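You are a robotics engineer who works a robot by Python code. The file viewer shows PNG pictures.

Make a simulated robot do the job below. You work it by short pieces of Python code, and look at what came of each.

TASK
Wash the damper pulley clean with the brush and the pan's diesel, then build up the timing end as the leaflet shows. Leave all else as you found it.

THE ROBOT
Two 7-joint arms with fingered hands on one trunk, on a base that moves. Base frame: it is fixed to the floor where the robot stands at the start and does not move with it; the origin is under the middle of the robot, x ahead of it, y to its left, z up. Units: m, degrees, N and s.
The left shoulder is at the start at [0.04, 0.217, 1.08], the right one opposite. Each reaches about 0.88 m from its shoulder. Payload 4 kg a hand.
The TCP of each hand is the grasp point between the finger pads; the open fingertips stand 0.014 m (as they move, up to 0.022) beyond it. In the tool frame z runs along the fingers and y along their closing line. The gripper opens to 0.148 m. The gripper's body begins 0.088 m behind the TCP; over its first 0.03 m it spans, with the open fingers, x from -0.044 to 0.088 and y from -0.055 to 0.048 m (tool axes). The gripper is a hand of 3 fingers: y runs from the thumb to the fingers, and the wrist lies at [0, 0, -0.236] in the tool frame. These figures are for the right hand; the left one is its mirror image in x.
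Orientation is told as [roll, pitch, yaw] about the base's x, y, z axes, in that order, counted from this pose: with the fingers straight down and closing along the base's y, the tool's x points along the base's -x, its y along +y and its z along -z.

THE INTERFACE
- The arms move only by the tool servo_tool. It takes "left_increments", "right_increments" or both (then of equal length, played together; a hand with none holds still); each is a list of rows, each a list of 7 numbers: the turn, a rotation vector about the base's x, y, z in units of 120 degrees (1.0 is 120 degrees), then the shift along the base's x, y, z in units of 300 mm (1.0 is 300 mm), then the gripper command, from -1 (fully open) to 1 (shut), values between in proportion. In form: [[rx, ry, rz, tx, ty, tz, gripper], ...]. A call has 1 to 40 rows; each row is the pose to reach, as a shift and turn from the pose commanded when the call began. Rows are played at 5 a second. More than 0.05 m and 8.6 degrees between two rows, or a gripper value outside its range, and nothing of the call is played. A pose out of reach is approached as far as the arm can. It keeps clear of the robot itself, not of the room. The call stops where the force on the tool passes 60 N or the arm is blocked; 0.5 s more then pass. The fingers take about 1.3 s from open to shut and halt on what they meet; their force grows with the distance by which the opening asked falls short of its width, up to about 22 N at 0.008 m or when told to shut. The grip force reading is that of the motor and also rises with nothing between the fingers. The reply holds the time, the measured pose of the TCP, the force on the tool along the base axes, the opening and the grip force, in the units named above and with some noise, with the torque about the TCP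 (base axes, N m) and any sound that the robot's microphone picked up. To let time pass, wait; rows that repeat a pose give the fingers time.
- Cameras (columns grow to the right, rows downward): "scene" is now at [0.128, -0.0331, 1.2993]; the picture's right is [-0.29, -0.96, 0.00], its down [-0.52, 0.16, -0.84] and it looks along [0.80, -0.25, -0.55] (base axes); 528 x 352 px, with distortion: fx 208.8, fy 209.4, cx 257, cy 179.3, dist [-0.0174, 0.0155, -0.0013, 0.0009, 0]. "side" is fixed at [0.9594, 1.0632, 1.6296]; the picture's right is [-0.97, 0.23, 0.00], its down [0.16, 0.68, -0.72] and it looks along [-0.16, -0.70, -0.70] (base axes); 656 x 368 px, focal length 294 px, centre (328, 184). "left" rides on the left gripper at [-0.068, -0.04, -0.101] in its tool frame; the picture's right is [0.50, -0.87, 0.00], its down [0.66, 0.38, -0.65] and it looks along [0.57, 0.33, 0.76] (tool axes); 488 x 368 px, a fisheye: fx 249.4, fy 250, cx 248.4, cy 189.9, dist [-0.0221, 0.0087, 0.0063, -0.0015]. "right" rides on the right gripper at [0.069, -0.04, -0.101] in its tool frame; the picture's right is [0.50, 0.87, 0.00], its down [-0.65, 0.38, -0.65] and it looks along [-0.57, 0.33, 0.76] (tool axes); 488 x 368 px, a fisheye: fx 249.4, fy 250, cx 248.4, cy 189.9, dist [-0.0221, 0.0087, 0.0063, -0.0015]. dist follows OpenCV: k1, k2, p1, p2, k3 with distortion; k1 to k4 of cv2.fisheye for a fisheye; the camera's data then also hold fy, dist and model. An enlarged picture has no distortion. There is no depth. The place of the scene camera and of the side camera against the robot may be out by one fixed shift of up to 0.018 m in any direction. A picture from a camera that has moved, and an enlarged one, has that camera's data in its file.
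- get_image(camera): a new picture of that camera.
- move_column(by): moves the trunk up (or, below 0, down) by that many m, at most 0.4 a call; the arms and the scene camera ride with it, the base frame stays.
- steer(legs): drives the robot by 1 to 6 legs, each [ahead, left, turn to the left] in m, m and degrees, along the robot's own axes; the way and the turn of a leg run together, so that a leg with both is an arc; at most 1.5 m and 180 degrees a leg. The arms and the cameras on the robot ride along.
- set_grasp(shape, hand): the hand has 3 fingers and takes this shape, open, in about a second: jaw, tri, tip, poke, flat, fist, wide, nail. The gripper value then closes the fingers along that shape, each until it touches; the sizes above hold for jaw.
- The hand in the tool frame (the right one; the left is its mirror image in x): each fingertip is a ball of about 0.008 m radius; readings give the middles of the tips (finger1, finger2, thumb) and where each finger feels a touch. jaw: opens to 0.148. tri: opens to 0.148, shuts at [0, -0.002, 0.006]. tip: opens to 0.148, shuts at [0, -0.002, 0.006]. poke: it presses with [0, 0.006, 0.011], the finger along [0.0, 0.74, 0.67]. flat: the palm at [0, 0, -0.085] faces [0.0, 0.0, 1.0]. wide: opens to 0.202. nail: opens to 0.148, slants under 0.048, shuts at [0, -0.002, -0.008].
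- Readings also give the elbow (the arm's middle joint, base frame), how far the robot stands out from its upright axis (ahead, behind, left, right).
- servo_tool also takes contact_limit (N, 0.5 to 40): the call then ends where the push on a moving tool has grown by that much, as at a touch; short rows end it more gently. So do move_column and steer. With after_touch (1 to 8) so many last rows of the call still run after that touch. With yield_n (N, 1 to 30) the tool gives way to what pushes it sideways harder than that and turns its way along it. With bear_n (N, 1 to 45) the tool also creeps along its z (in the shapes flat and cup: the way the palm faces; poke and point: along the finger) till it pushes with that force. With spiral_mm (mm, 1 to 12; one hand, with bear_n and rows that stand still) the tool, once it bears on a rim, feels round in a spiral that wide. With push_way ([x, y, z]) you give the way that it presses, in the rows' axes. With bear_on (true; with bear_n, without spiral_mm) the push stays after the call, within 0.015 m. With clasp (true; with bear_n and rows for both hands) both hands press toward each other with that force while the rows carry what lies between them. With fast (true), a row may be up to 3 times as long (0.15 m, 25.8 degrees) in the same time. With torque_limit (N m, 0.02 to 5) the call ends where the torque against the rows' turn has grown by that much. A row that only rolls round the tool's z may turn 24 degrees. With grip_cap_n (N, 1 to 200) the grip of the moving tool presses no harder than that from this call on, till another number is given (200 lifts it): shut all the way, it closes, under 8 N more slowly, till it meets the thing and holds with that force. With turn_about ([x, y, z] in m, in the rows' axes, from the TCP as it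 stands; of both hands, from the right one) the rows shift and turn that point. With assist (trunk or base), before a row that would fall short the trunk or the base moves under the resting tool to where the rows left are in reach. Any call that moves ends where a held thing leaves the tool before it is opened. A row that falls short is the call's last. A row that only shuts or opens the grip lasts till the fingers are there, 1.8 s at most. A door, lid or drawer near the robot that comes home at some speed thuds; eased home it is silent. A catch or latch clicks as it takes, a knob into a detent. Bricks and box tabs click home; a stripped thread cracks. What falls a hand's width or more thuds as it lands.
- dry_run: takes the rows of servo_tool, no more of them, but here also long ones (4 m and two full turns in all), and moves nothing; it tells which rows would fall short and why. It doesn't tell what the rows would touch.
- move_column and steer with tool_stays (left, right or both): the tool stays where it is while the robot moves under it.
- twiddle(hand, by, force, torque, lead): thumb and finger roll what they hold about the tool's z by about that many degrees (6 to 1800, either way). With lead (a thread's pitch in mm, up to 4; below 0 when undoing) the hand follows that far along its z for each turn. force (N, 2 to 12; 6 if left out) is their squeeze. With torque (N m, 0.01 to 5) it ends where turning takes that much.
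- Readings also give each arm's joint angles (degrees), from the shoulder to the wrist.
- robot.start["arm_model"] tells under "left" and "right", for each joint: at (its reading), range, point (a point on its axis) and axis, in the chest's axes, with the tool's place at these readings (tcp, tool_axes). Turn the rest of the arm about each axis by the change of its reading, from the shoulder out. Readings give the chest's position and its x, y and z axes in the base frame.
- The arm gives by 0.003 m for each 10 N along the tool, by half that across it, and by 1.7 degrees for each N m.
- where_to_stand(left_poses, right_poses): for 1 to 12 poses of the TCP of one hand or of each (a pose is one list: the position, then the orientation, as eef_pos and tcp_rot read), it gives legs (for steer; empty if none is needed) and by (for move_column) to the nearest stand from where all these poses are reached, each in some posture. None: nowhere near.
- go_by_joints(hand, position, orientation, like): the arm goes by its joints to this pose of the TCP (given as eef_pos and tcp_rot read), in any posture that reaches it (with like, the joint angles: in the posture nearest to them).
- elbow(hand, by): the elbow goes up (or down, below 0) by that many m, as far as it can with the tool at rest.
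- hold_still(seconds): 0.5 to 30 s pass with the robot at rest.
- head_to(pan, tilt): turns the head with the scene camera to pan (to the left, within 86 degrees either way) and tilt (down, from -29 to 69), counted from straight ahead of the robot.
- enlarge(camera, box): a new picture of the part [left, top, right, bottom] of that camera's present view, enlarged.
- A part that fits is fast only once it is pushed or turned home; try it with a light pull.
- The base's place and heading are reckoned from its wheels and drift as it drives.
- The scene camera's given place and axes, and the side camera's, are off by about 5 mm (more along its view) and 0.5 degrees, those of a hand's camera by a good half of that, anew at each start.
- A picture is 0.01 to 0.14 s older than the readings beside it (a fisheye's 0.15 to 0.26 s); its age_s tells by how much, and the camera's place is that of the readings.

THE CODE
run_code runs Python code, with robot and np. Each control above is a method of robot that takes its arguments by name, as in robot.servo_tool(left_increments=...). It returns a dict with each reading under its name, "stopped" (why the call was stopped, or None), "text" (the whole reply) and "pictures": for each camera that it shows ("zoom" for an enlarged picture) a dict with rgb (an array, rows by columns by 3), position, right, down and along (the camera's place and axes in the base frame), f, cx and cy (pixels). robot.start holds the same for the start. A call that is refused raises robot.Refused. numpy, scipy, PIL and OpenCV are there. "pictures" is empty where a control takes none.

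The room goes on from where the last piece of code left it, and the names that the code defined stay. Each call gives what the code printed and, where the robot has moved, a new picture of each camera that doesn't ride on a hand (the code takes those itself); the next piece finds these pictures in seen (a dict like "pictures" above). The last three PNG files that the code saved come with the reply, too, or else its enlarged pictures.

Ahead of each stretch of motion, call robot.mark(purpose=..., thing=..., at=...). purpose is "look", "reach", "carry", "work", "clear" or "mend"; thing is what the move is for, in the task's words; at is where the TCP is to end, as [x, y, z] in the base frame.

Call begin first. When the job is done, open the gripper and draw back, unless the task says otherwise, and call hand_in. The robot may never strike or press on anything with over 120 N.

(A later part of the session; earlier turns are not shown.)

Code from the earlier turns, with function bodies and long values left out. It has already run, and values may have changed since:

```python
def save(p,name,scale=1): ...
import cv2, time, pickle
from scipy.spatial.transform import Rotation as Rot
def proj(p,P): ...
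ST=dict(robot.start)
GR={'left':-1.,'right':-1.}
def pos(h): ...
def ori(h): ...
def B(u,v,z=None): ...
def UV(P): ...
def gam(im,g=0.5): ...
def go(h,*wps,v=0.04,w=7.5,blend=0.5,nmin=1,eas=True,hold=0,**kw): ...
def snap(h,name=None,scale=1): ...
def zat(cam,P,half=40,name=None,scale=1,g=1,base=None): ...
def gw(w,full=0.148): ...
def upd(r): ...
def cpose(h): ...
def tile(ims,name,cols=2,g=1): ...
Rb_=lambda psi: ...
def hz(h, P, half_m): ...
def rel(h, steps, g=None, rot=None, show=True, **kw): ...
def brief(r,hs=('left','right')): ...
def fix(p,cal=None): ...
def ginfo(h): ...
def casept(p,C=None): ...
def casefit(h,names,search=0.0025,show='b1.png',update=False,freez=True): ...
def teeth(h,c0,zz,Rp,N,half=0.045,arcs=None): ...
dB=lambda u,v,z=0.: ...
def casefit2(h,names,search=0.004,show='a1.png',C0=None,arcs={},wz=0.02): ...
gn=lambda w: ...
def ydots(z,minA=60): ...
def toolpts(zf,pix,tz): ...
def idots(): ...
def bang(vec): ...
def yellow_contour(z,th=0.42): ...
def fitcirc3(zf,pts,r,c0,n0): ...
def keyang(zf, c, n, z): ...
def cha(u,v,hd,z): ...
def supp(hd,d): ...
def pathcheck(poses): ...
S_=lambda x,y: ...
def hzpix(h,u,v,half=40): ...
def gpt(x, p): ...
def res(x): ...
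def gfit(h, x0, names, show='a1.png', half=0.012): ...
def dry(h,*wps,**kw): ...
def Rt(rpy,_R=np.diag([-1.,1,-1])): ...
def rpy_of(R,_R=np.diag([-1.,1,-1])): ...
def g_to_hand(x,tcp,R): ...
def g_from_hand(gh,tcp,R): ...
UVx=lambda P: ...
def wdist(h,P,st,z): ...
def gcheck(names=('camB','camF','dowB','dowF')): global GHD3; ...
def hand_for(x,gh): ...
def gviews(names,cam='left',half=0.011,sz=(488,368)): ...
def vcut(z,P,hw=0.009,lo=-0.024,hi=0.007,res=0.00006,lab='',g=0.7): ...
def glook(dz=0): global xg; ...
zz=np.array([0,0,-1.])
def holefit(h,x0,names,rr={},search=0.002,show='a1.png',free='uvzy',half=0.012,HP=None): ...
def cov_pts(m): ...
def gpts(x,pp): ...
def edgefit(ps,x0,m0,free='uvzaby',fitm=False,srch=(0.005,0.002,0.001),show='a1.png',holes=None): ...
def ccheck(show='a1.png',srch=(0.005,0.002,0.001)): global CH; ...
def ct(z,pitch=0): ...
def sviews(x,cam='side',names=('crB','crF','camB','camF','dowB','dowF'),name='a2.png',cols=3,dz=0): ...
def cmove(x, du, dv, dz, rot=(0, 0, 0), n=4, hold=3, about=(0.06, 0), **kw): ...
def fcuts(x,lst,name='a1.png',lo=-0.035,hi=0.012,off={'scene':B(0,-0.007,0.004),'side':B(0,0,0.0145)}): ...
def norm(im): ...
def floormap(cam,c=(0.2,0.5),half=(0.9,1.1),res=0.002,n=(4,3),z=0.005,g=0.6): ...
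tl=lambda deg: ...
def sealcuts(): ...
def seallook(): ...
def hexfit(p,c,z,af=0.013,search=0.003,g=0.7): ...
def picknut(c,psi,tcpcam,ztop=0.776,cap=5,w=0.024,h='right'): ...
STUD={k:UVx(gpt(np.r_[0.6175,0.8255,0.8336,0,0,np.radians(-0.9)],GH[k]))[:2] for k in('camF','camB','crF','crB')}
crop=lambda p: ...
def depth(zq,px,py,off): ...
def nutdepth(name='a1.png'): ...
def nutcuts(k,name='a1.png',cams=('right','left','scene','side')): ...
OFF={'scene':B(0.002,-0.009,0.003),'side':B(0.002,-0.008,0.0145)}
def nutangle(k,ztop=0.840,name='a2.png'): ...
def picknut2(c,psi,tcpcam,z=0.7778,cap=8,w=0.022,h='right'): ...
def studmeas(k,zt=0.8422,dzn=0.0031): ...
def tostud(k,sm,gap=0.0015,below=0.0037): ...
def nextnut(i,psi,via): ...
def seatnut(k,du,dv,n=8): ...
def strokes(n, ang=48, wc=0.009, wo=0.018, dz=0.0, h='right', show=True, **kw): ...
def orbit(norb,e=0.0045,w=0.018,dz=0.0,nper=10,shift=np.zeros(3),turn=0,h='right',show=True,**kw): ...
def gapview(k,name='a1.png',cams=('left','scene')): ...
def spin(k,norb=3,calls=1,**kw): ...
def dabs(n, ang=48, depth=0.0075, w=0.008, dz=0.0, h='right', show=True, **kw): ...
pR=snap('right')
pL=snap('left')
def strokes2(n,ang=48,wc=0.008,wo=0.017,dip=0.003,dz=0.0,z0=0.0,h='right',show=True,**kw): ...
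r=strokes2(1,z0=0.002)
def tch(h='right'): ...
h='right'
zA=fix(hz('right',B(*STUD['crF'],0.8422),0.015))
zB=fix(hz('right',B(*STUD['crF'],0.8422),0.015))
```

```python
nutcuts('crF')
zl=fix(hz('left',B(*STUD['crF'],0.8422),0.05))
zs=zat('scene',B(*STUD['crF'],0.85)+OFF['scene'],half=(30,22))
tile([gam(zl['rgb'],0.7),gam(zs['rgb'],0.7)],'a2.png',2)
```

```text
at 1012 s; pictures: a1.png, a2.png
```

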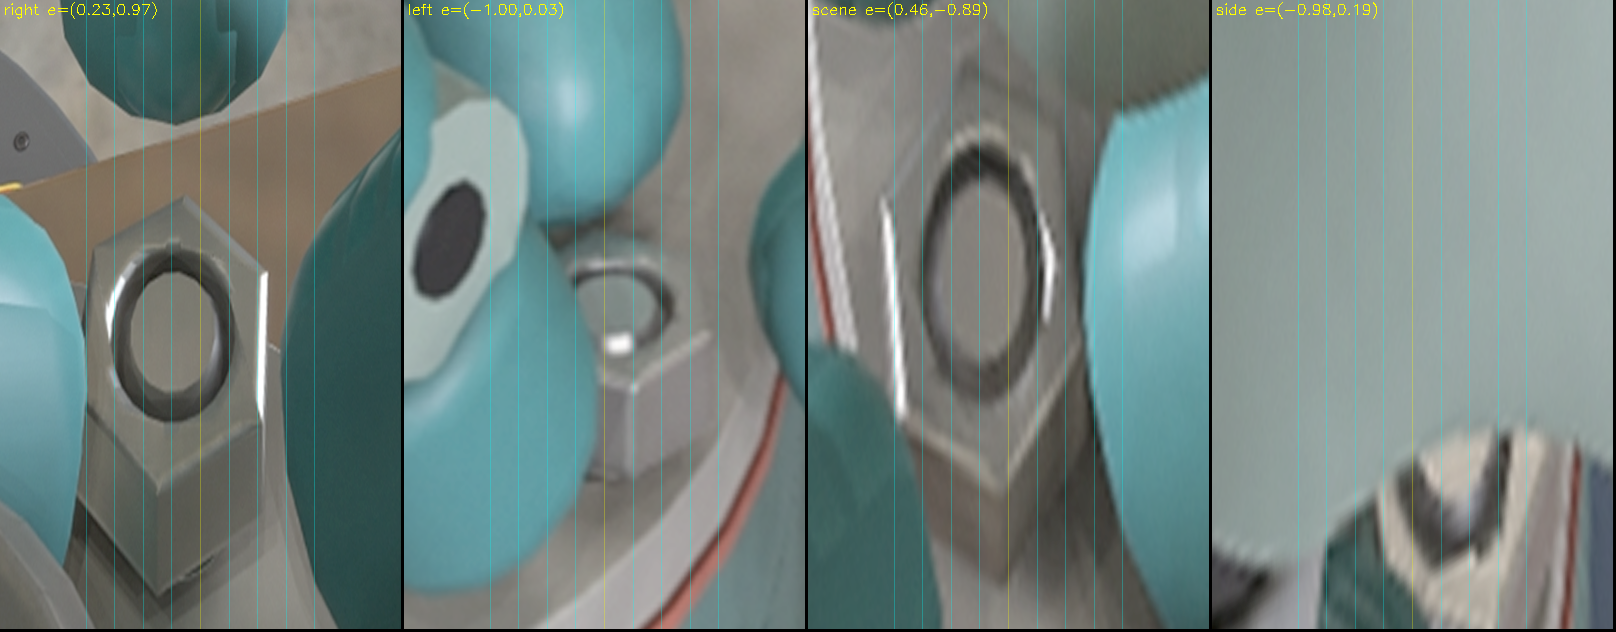

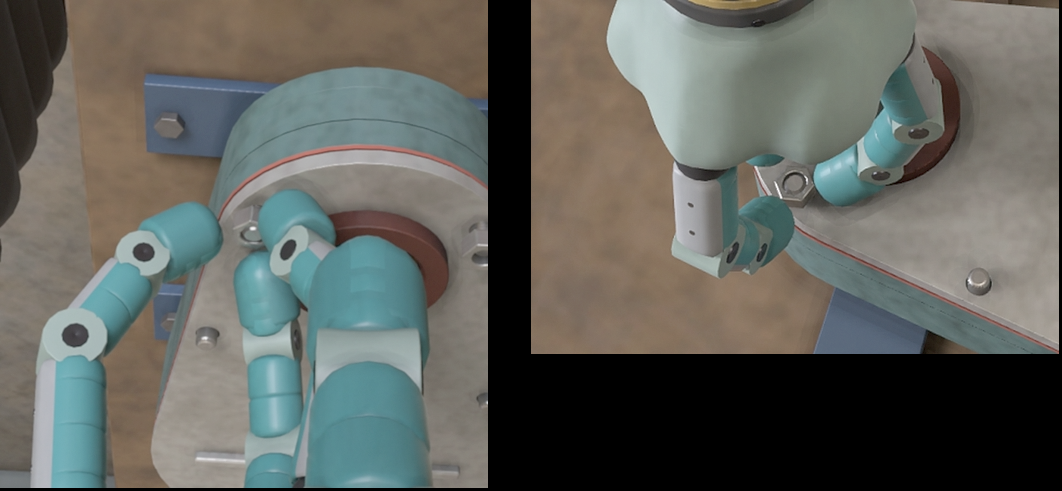

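```python
h='right'
robot.mark(purpose='reach',thing='cover nut (front, crank end)',at=list(B(0.5808,0.9932,0.843)))
P,R=cpose(h); print(UV(P))
go(h,(B(0.5808,0.9932,0.868),Rb_(125),gw(0.03)),v=0.02,show=False)
r=upd(robot.set_grasp(shape='nail',hand=h)); GR[h]=-1; brief(r,(h,))
go(h,(B(0.5808,0.9932,0.860),Rb_(130),gn(0.02)),(B(0.5808,0.9932,0.851),Rb_(141),gn(0.019)),v=0.006,w=4,hold=3,show=False); tch()
r=rel(h,[zz*0.002*i for i in range(1,7)],contact_limit=1.5); tch()
c1,a1,_=nutangle('crF',0.8420,'a2.png')
```

```text
[0.5818 0.9935 0.8529]
t=1014.2 stop=None
 right uvz=[0.5811 0.9939 0.8686] rot=[0.2, -0.1, 109.5] F=[0.7, -0.3, -0.1] T=[0.02, 0.03, 0.01] w=0.1404 gf=0.1 el=[0.62 0.73 1.19]
   z 0.8512 w 0.0199 gf 0.0 F [0.3, -0.1, -0.3] T [-0.01, 0.03, 0.01] tips [[0.015, 0.0089, -0.008], [-0.015, 0.009, -0.0077], [0.0005, -0.0185, -0.0078]] touch None
t=1020.0 stop=stopped in row 6 (right hand): the force on the tool changed by as much as 
 right uvz=[0.5783 0.9949 0.839 ] rot=[0.2, 0.0, 125.5] F=[0.0, -0.2, 0.3] T=[-0.01, -0.02, 0.03] w=0.0199 gf=0.1 el=[0.62 0.73 1.18]
   z 0.8390 w 0.0199 gf 0.1 F [0.0, -0.2, 0.3] T [-0.01, -0.02, 0.03] tips [[0.0168, 0.0106, -0.0082], [-0.0158, 0.0082, -0.0085], [0.0005, -0.0185, -0.0078]] touch None
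nut [0.5817 0.9924] flats 8.3 tcp [0.5798 0.9935 0.8388]
at 1020 s; pictures: scene, side, a2.png
```

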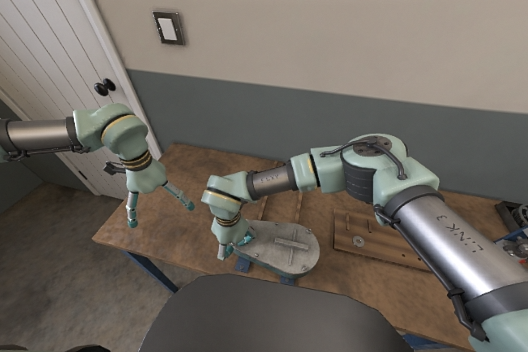

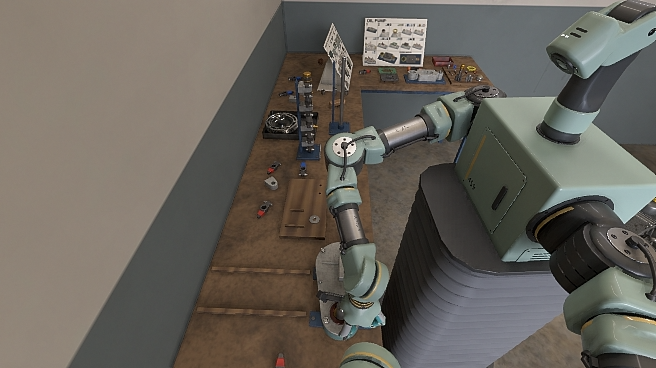

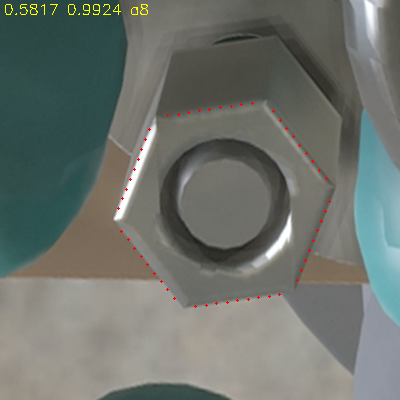

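```python
h='right'
robot.mark(purpose='work',thing='cover nut (front, crank end)',at=list(B(0.5812,0.9930,0.8395)))
go(h,(B(0.5812,0.9930,0.8395),Rb_(141),gn(0.018)),v=0.004,hold=1,show=False); tch()
rel(h,[zz*0],g=gn(0.009),show=False); tch()
zA=fix(hz('right',B(*STUD['crF'],0.8422),0.015))
rel(h,[zz*0,zz*0],rot=[[0,0,-22],[0,0,-44]],show=False); tch()
zB=fix(hz('right',B(*STUD['crF'],0.8422),0.015))
rel(h,[zz*0],g=gn(0.019),show=False); tch()
rel(h,[zz*0,zz*0],rot=[[0,0,22],[0,0,44]],show=False); tch()
nutangle('crF',0.8420,'a2.png')
tile([gam(zA['rgb'],0.7),gam(zB['rgb'],0.7)],'a3.png',2)
```

```text
z 0.8394 w 0.0187 gf 0.0 F [-0.6, 0.3, 1.8] T [-0.02, -0.02, 0.02] tips [[0.0157, 0.008, -0.0078], [-0.0154, 0.0091, -0.0081], [-0.0001, -0.0164, -0.0083]] touch [[0.0172, 0.0066, -0.0004], None, None]
   z 0.8410 w 0.0091 gf 0.1 F [-1.0, 0.6, 3.2] T [0.04, 0.03, -0.03] tips [[0.0108, 0.0062, -0.0093], [-0.0093, 0.0062, -0.0095], [-0.0006, -0.0106, -0.0094]] touch [[0.005, 0.004, -0.0012], [-0.0066, 0.0035, -0.0011], [-0.0001, -0.0066, -0.0012]]
   z 0.8415 w 0.0101 gf 0.1 F [-1.1, -0.2, 2.0] T [0.03, 0.02, 0.05] tips [[0.0108, 0.0067, -0.0088], [-0.0115, 0.0074, -0.0086], [-0.0001, -0.0129, -0.0089]] touch [None, [-0.0076, 0.0032, -0.0005], None]
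   z 0.8393 w 0.0209 gf 0.0 F [0.6, 0.5, 0.4] T [-0.01, -0.02, 0.02] tips [[0.016, 0.009, -0.0074], [-0.0161, 0.0084, -0.0076], [0.0003, -0.0175, -0.0086]] touch [None, None, [0.0058, -0.0169, -0.0017]]
   z 0.8393 w 0.0208 gf 0.2 F [0.5, -0.2, -0.3] T [-0.02, -0.02, -0.02] tips [[0.016, 0.009, -0.0074], [-0.0149, 0.0088, -0.0079], [0.0003, -0.0175, -0.0086]] touch None
nut [0.5803 0.9927] flats 11.1 tcp [0.5812 0.9926 0.8402]
at 1025 s; pictures: scene, side, a2.png, a3.png
```

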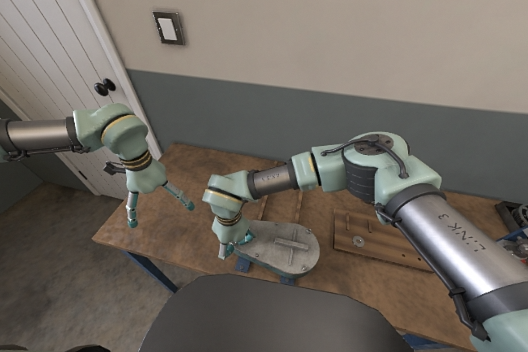

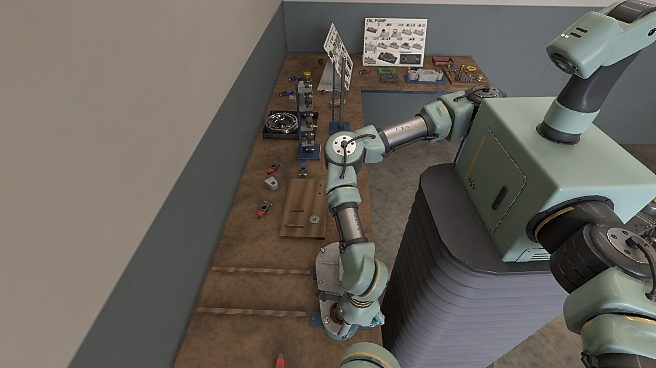

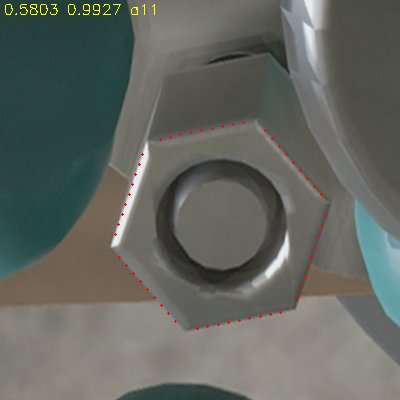

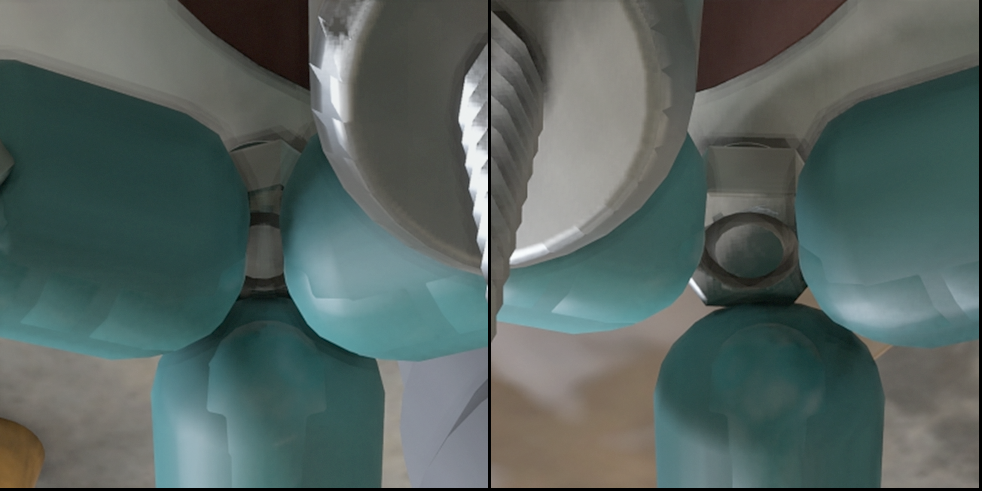

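```python
r=strokes(5,ang=44,wc=0.009,wo=0.019); tch()
nutangle('crF',0.8412,'a2.png')
nutcuts('crF',cams=('right','left','scene'))
```

```text
t=1039.3 stop=None
 right uvz=[0.5812 0.9934 0.8399] rot=[-0.2, -0.3, 125.5] F=[-2.0, 0.4, 0.7] T=[0.03, 0.01, -0.01] w=0.0192 gf=0.0 el=[0.62 0.73 1.18]
   touch=[[0.0194, 0.008, -0.001], None, None]
   z 0.8399 w 0.0192 gf 0.0 F [-2.0, 0.4, 0.7] T [0.03, 0.01, -0.01] tips [[0.0157, 0.0102, -0.0077], [-0.0149, 0.0088, -0.0079], [-0.0006, -0.0173, -0.0084]] touch [[0.0194, 0.008, -0.001], None, None]
nut [0.5799 0.9929] flats 38.5 tcp [0.5806 0.9922 0.84  ]
at 1039 s; pictures: scene, side, a2.png, a1.png
```

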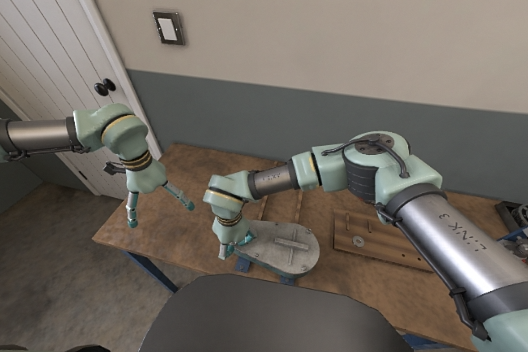

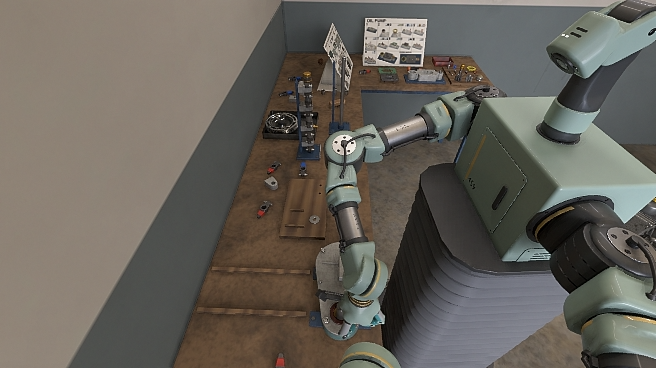

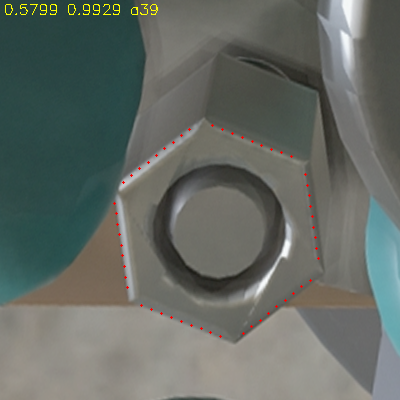

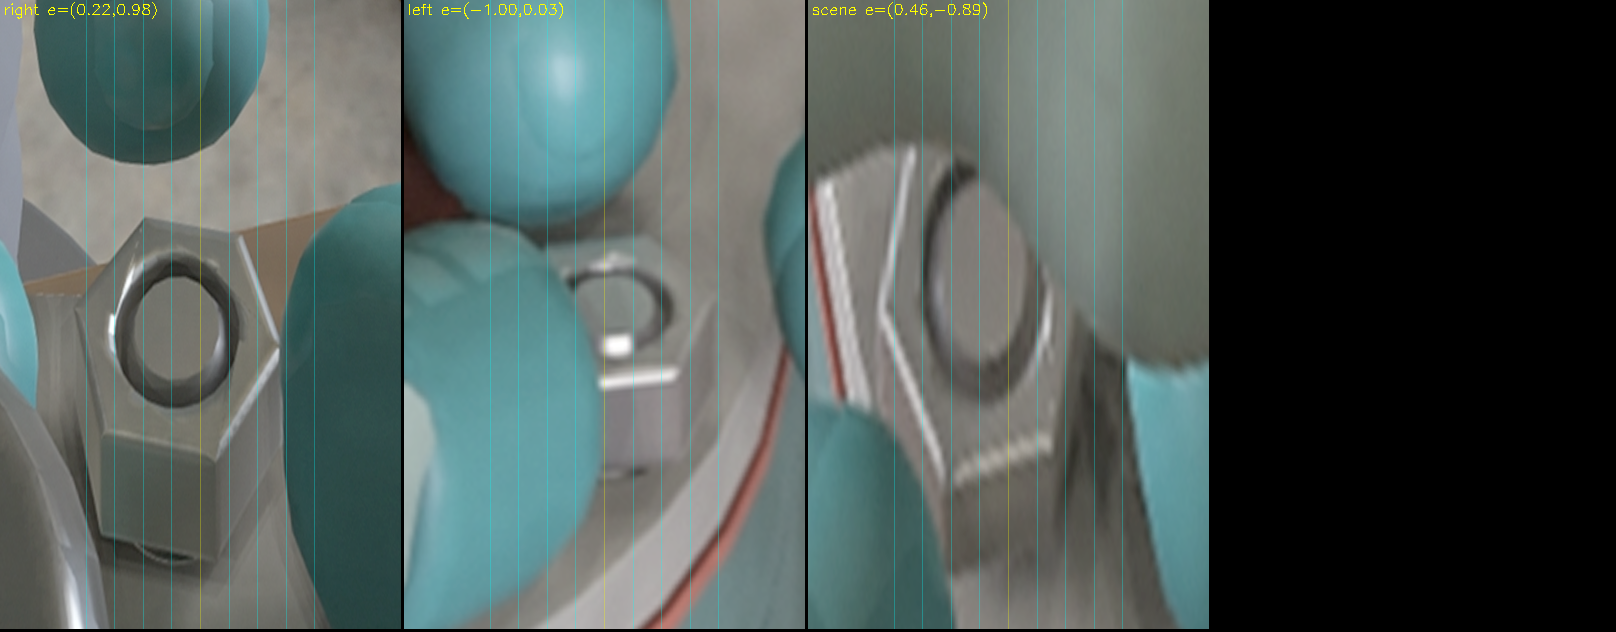

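```python
h='right'
def leanpose(c,out,psi,psi0,zc,tilt=15,zt=-0.008):
    # hand leaned by tilt toward direction out (deg, bench), rolled to psi; the middle of the three tips at (c, zc)
    ax=B(-np.sin(np.radians(out)),np.cos(np.radians(out)),0)
    R=Rot.from_rotvec(ax*tilt,degrees=True).as_matrix()@Rb_(psi)
    return B(*c,zc)-R[:,2]*zt, R
print(B(0,0,0))
P,R=leanpose((0.5808,0.9929),151,143,120,0.8458)
print(UV(P),UVx(R[:,2]))
print(dry(h,(P,R,gn(0.022))))
```

```text
[0. 0. 0.]
[0.5826 0.9919 0.8381] [ 0.2264 -0.1255 -0.9659]
3 every row is in reach
None
at 1039 s; pictures: scene, side
```

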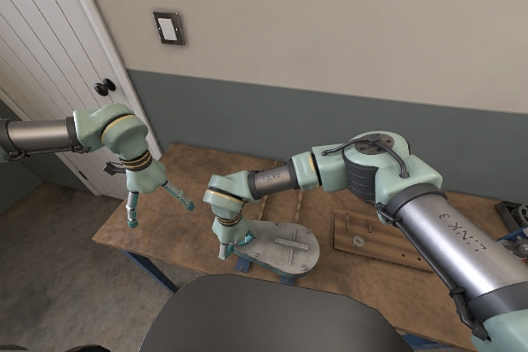

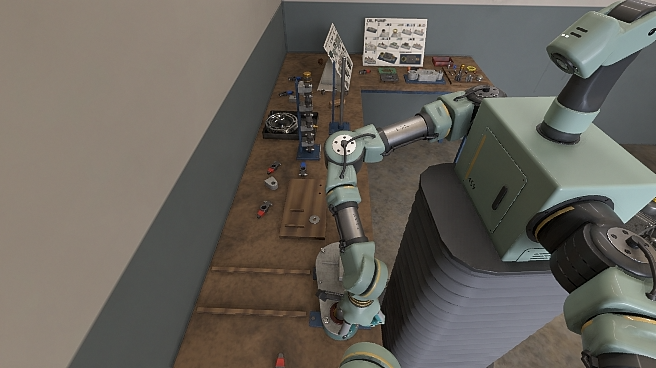

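```python
go(h,(P+[0,0,0.002],R,gn(0.022)),(P,R,gn(0.022)),v=0.003,w=3,hold=2,show=False); tch()
c0,a0,_=nutangle('crF',0.8420,'a1.png')
ax=-ori(h)[:,2]; ax=-cpose(h)[1][:,2]
rel(h,[zz*0],g=gn(0.008),show=False); tch()
zA=fix(hz('right',B(*STUD['crF'],0.8422),0.015))
rel(h,[zz*0,zz*0],rot=[ax*-23.5,ax*-47],show=False); tch()
zB=fix(hz('right',B(*STUD['crF'],0.8422),0.015))
rel(h,[zz*0],g=gn(0.022),show=False); tch()
rel(h,[zz*0,zz*0],rot=[ax*23.5,ax*47],show=False); tch()
nutangle('crF',0.8420,'a2.png')
tile([gam(zA['rgb'],0.7),gam(zB['rgb'],0.7)],'a3.png',2)
```

```text
z 0.8377 w 0.0220 gf 0.1 F [-0.1, -0.1, -0.3] T [0.0, 0.02, 0.02] tips [[0.0176, 0.0105, -0.0081], [-0.0177, 0.0098, -0.0083], [0.0005, -0.019, -0.008]] touch None
nut [0.5821 0.9939] flats 37.5 tcp [0.5845 0.9919 0.8383]
   z 0.8393 w 0.0083 gf 5.5 F [-0.3, 2.7, 2.4] T [0.02, 0.03, -0.01] tips [[0.0041, 0.0024, -0.0128], [-0.0101, 0.0066, -0.0096], [0.0002, -0.0116, -0.0086]] touch [None, [-0.005, 0.0039, -0.0033], [-0.0001, -0.0063, -0.0026]]
   z 0.8393 w 0.0094 gf 4.4 F [-1.3, 2.6, 1.3] T [0.02, -0.01, 0.02] tips [[0.0086, 0.0039, -0.0114], [-0.011, 0.0073, -0.0079], [0.0002, -0.0116, -0.0086]] touch [[0.0009, 0.0056, -0.004], [-0.008, 0.0028, -0.0012], [-0.0007, -0.0058, -0.0001]]
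   z 0.8380 w 0.0216 gf 0.0 F [0.3, 0.3, 0.3] T [0.01, -0.04, 0.02] tips [[0.0161, 0.0101, -0.0077], [-0.0171, 0.01, -0.0084], [0.0001, -0.0185, -0.0084]] touch None
   z 0.8381 w 0.0216 gf 0.0 F [0.0, -0.6, -1.3] T [-0.02, 0.01, 0.0] tips [[0.0161, 0.0101, -0.0077], [-0.0171, 0.01, -0.0084], [0.0001, -0.0185, -0.0084]] touch None
nut [0.5808 0.9938] flats 10.2 tcp [0.5836 0.9915 0.8391]
at 1047 s; pictures: scene, side, a1.png, a2.png, a3.png
```

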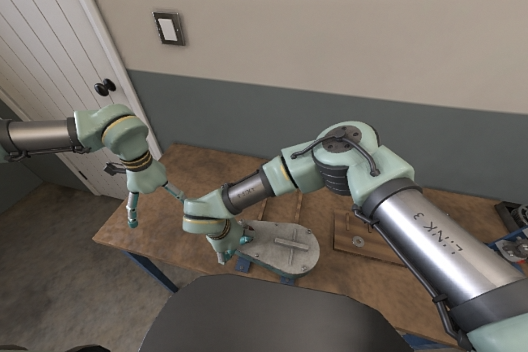

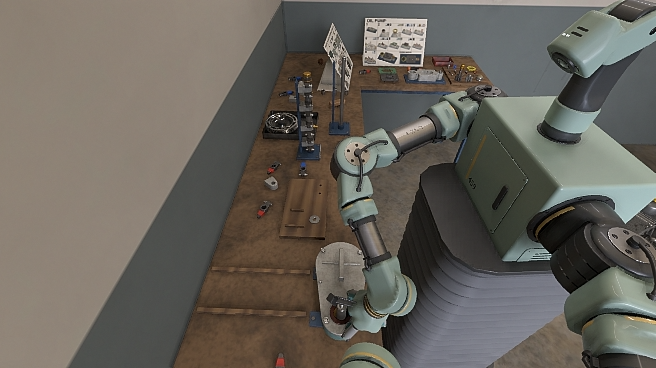

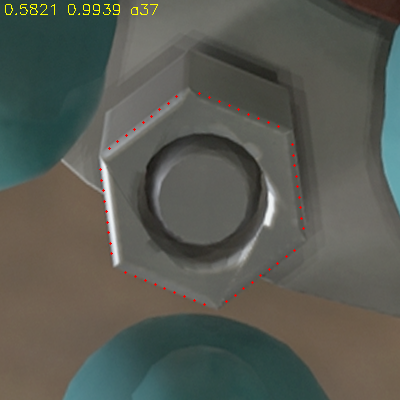

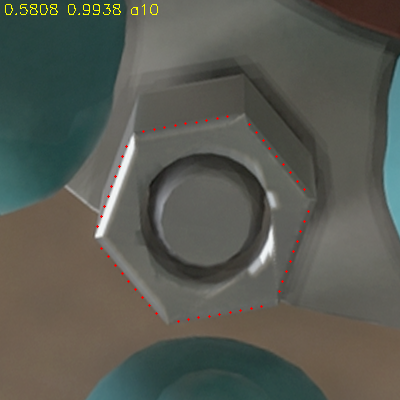

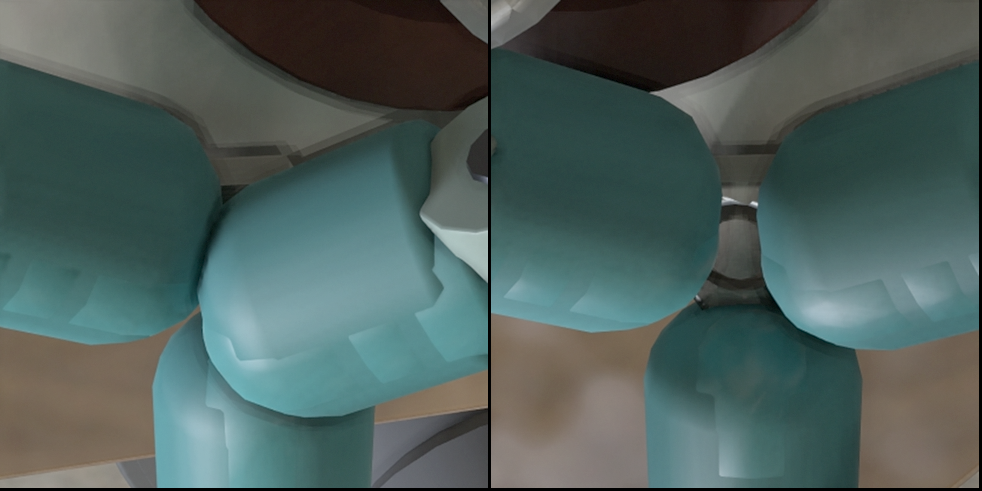

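```python
def strokes3(n,ang=47,wc=0.008,wo=0.022,shift=np.zeros(3),dz=0.0,h='right',show=False,f=gn,**kw):
    ax=-cpose(h)[1][:,2]; k=int(np.ceil(ang/23.9)); S=[];Rr=[];G=[]
    for i in range(n):
        seq=[(0,wc,0)]+[(-ang*(j+1)/k,wc,0) for j in range(k)]+[(-ang,wc,0),(-ang,wo,0)]+[(-ang*(1-(j+1)/k),wo,1) for j in range(k)]+[(0,wo,1)]
        for a,w_,nx in seq:
            S.append((shift if (i or nx) else 0*shift)+zz*dz*(i+nx)/n); Rr.append(ax*a); G.append(f(w_))
    return rel(h,S,g=G,rot=Rr,show=show,**kw)
r=strokes3(5,shift=B(-0.0004,0.0006,0)); print(r['stopped']); tch()
nutangle('crF',0.8412,'a2.png')
nutcuts('crF',cams=('right','left','scene','side'))
```

```text
None
   z 0.8378 w 0.0231 gf 0.1 F [-0.1, 0.6, 0.3] T [-0.01, 0.0, 0.0] tips [[0.017, 0.0081, -0.0093], [-0.0171, 0.01, -0.0084], [0.0001, -0.0185, -0.0084]] touch None
nut [0.5814 0.9927] flats 18.9 tcp [0.5824 0.9912 0.8378]
at 1063 s; pictures: scene, side, a2.png, a1.png
```

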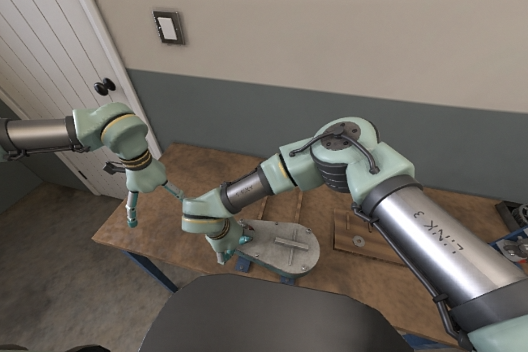

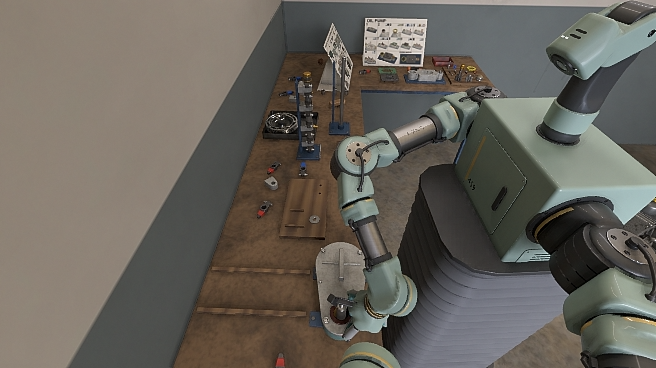

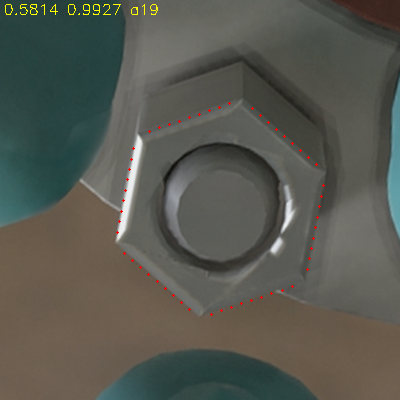

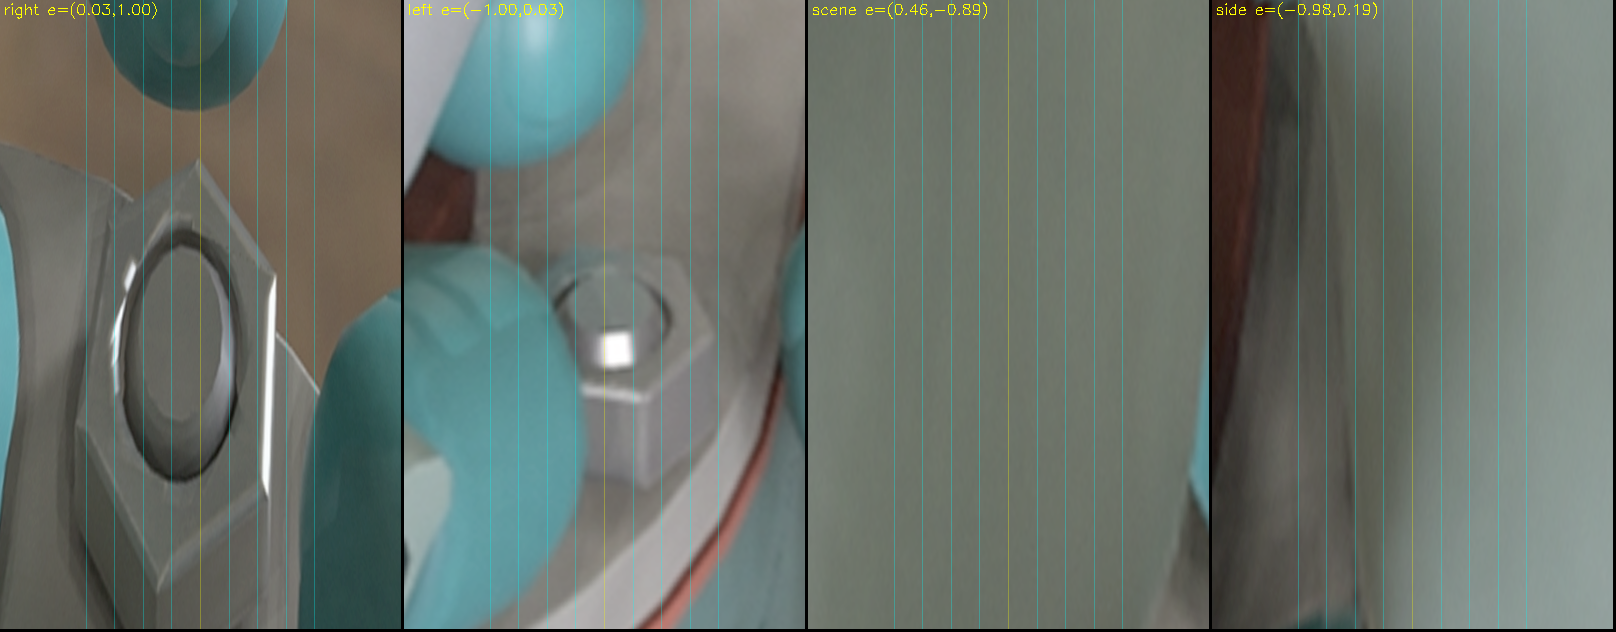

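```python
r=strokes3(5,dz=0.001); print(r['stopped']); tch()
nutangle('crF',0.8402,'a2.png')
nutcuts('crF',cams=('right','left'))
```

```text
stopped in row 28 (right hand): the held thing left the tool; the commanded pose is now the measured one
   z 0.8379 w 0.0084 gf 0.1 F [-0.3, 0.9, 4.8] T [0.02, 0.01, 0.05] tips [[0.0078, 0.0043, -0.0093], [-0.0113, 0.006, -0.0079], [0.0002, -0.0107, -0.0088]] touch [[0.0021, 0.0058, -0.0018], None, [-0.0048, -0.0066, -0.0022]]
nut [0.5846 0.9953] flats 19.0 tcp [0.58   0.9929 0.8401]
at 1075 s; pictures: scene, side, a2.png, a1.png
```

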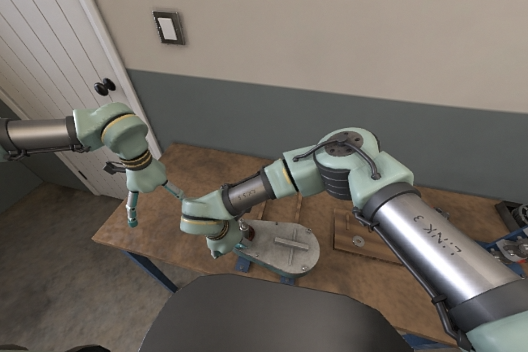

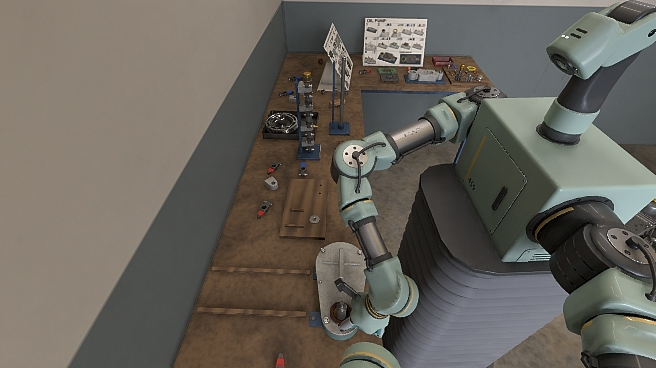

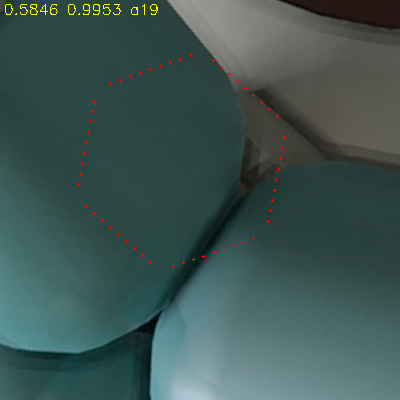

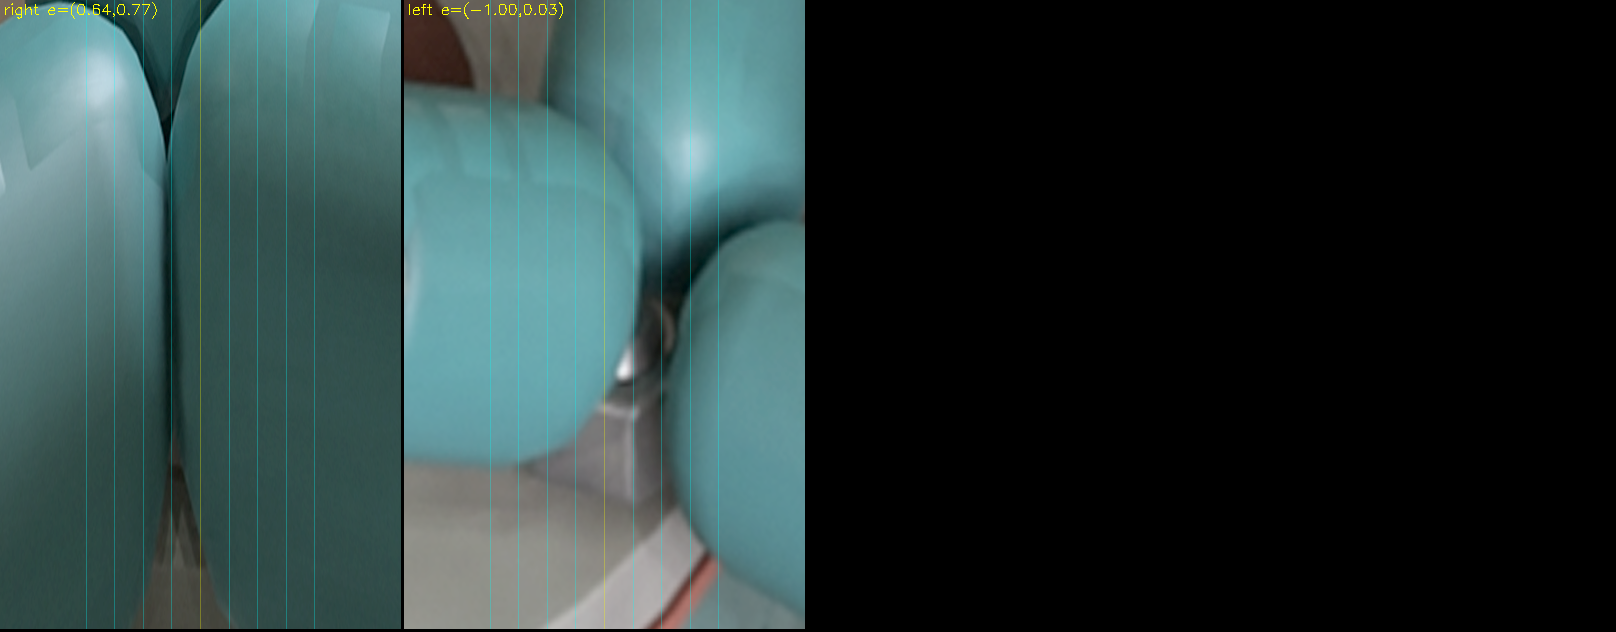

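```python
h='right'
rel(h,[zz*0],g=gn(0.022),show=False)
P,R=leanpose((0.5806,0.9932),151,143,120,0.8448)
go(h,(P,R,gn(0.022)),v=0.004,w=8,hold=3,show=False); tch()
nutangle('crF',0.8402,'a2.png')
nutcuts('crF',cams=('right','left'))
```

```text
z 0.8384 w 0.0231 gf 0.1 F [0.3, 0.9, 0.9] T [-0.02, -0.03, 0.04] tips [[0.0162, 0.0099, -0.0082], [-0.0169, 0.01, -0.008], [0.0002, -0.0196, -0.0078]] touch None
nut [0.5806 0.9932] flats 9.7 tcp [0.5811 0.9926 0.8381]
at 1078 s; pictures: scene, side, a2.png, a1.png
```

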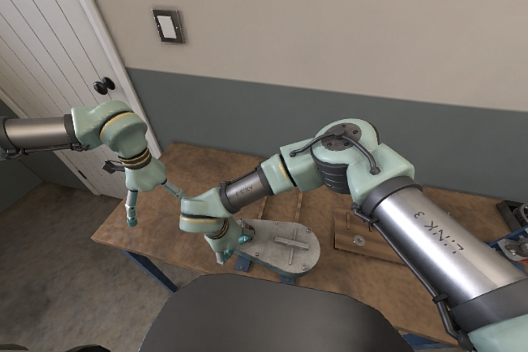

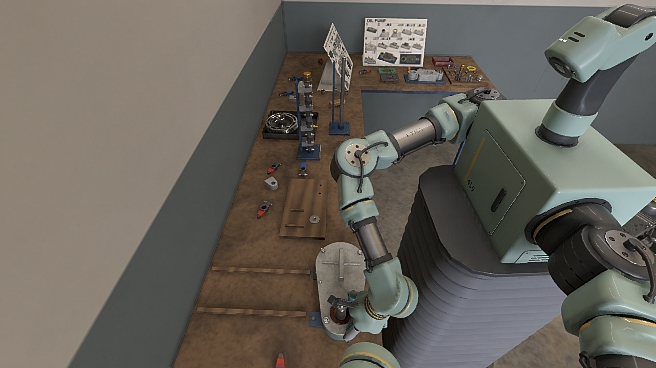

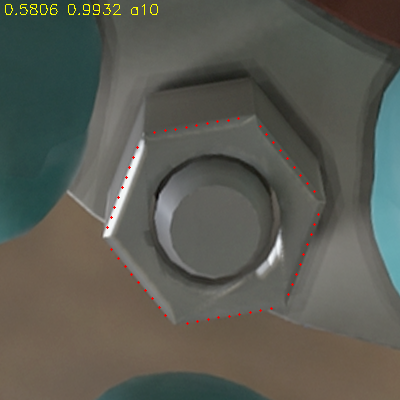

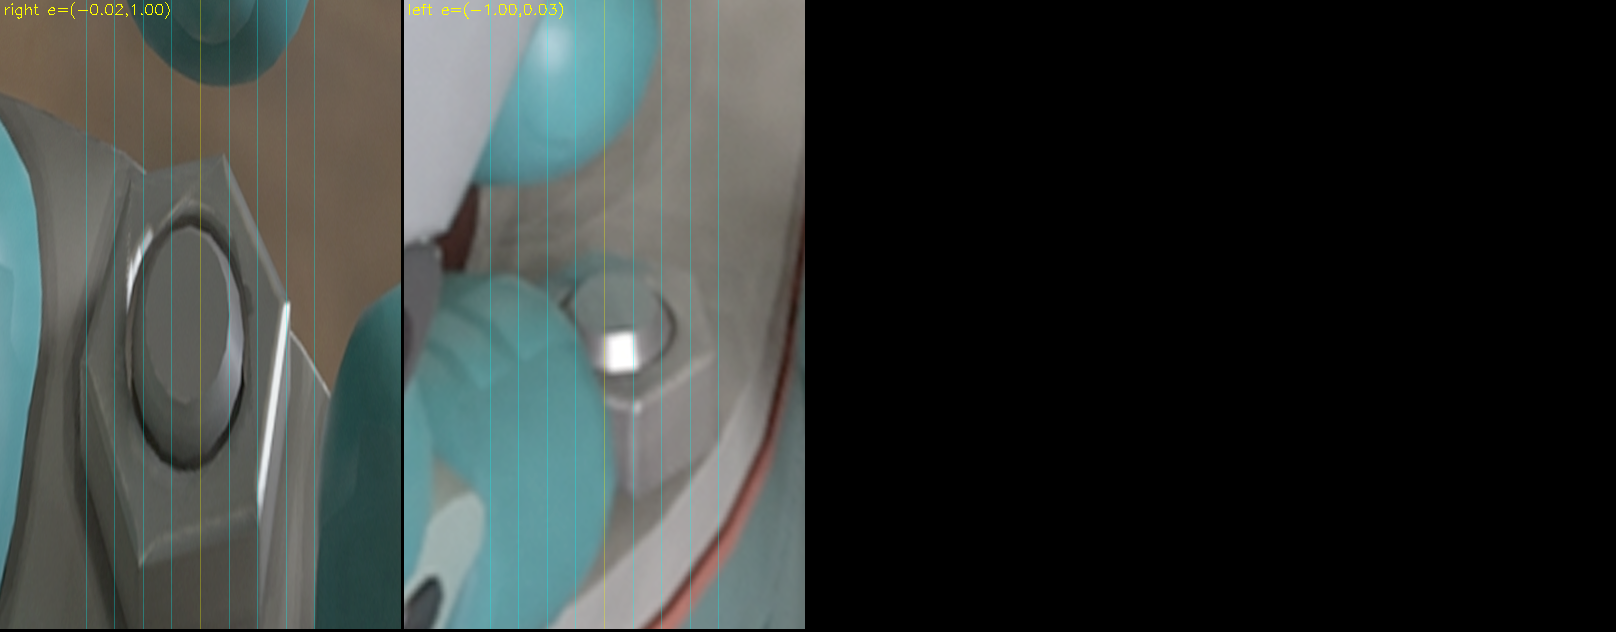

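```python
h='right'
def rubpose(c,R,b,rho,th,z): 
    return B(c[0]+rho*np.cos(np.radians(th)),c[1]+rho*np.sin(np.radians(th)),z)-R@np.array(b)
cF=np.array([0.5809,0.9931]); b2=[-0.0171,0.010,-0.008]
_,Rm=leanpose(cF,151,121,120,0.845)
g_=gn(0.022)
go(h,(rubpose(cF,Rm,b2,0.019,178,0.8408),Rm,g_),v=0.004,w=8,hold=1,show=False); tch()
go(h,(rubpose(cF,Rm,b2,0.0105,176,0.8408),Rm,g_),v=0.004,hold=2,show=False); tch(); print(UV(pos(h)),UV(cpose(h)[0]))
zA=fix(hz('right',B(*STUD['crF'],0.8422),0.015)); zl=gapview('crF',cams=('left',))
tile([gam(zA['rgb'],0.7)]+zl,'a1.png',2)
```

```text
z 0.8386 w 0.0231 gf 0.1 F [0.6, -0.2, 0.1] T [-0.01, -0.02, 0.01] tips [[0.0162, 0.0099, -0.0082], [-0.0169, 0.01, -0.008], [0.0002, -0.0196, -0.0078]] touch None
   z 0.8376 w 0.0234 gf 0.1 F [-2.2, 1.0, 0.3] T [0.0, 0.01, 0.03] tips [[0.0162, 0.0099, -0.0082], [-0.0169, 0.01, -0.008], [0.0002, -0.0196, -0.0078]] touch [None, [-0.0149, 0.0043, 0.0002], None]
[0.5867 0.9842 0.8376] [0.587  0.9842 0.8374]
at 1080 s; pictures: scene, side, a1.png
```

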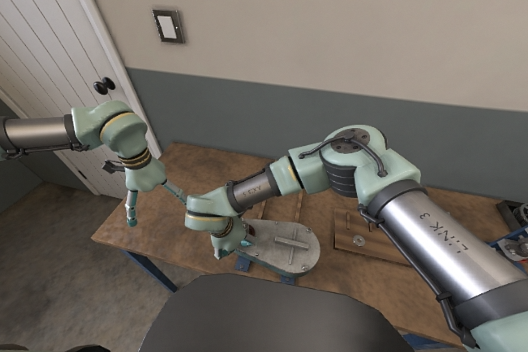

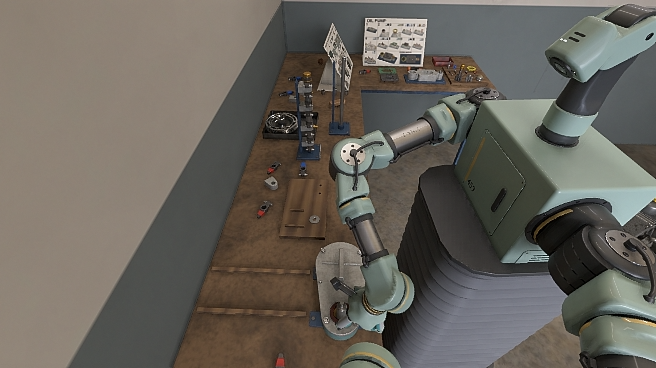

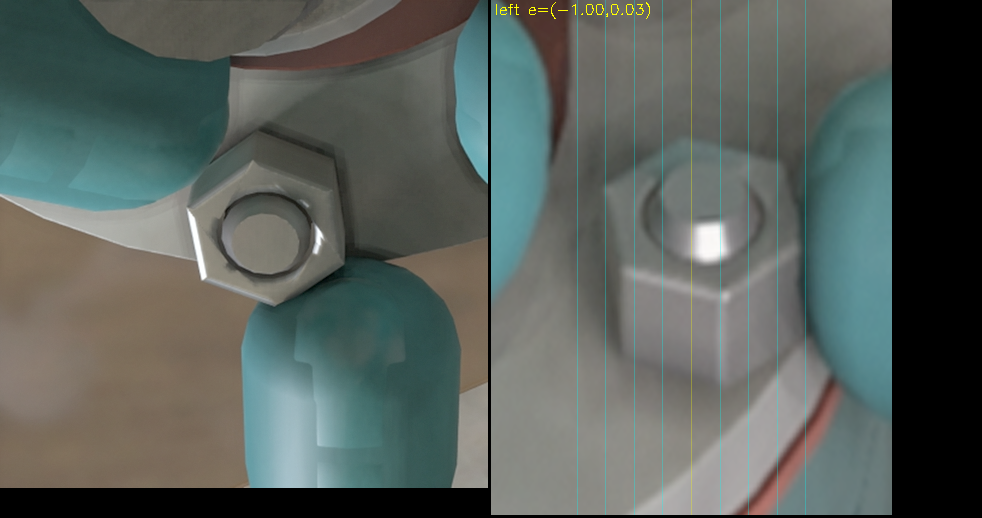

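```python
c_,a_,tc=nutangle('crF',0.8406,'a2.png')
Q=pos(h)+ori(h)@np.array(b2); T=pos(h)+ori(h)@np.array(ST['right_touch'][1])
print('ball',UV(Q),'touch',UV(T), 'rho',np.linalg.norm(UVx(Q)[:2]-c_), np.linalg.norm(UVx(T)[:2]-c_))
im=gam(zA['rgb'],0.7).copy()
for X,col in((Q,(255,0,0)),(T,(255,255,0))):
    u,v=proj(zA,X); cv2.circle(im,(int(u),int(v)),4,col,-1)
for a in range(0,360,10):
    u,v=proj(zA,Q+0.008*np.array([np.cos(np.radians(a)),np.sin(np.radians(a)),0])); cv2.circle(im,(int(u),int(v)),1,(255,0,0),-1)
save(im,'a1.png',2)
```

```text
nut [0.5809 0.9931] flats 8.4 tcp [0.5857 0.9831 0.8385]
ball [0.568  0.9942 0.8402] touch [0.5757 0.9943 0.8335] rho 0.01295178613849961 0.005333647173904355
at 1080 s; pictures: a2.png, a1.png
```

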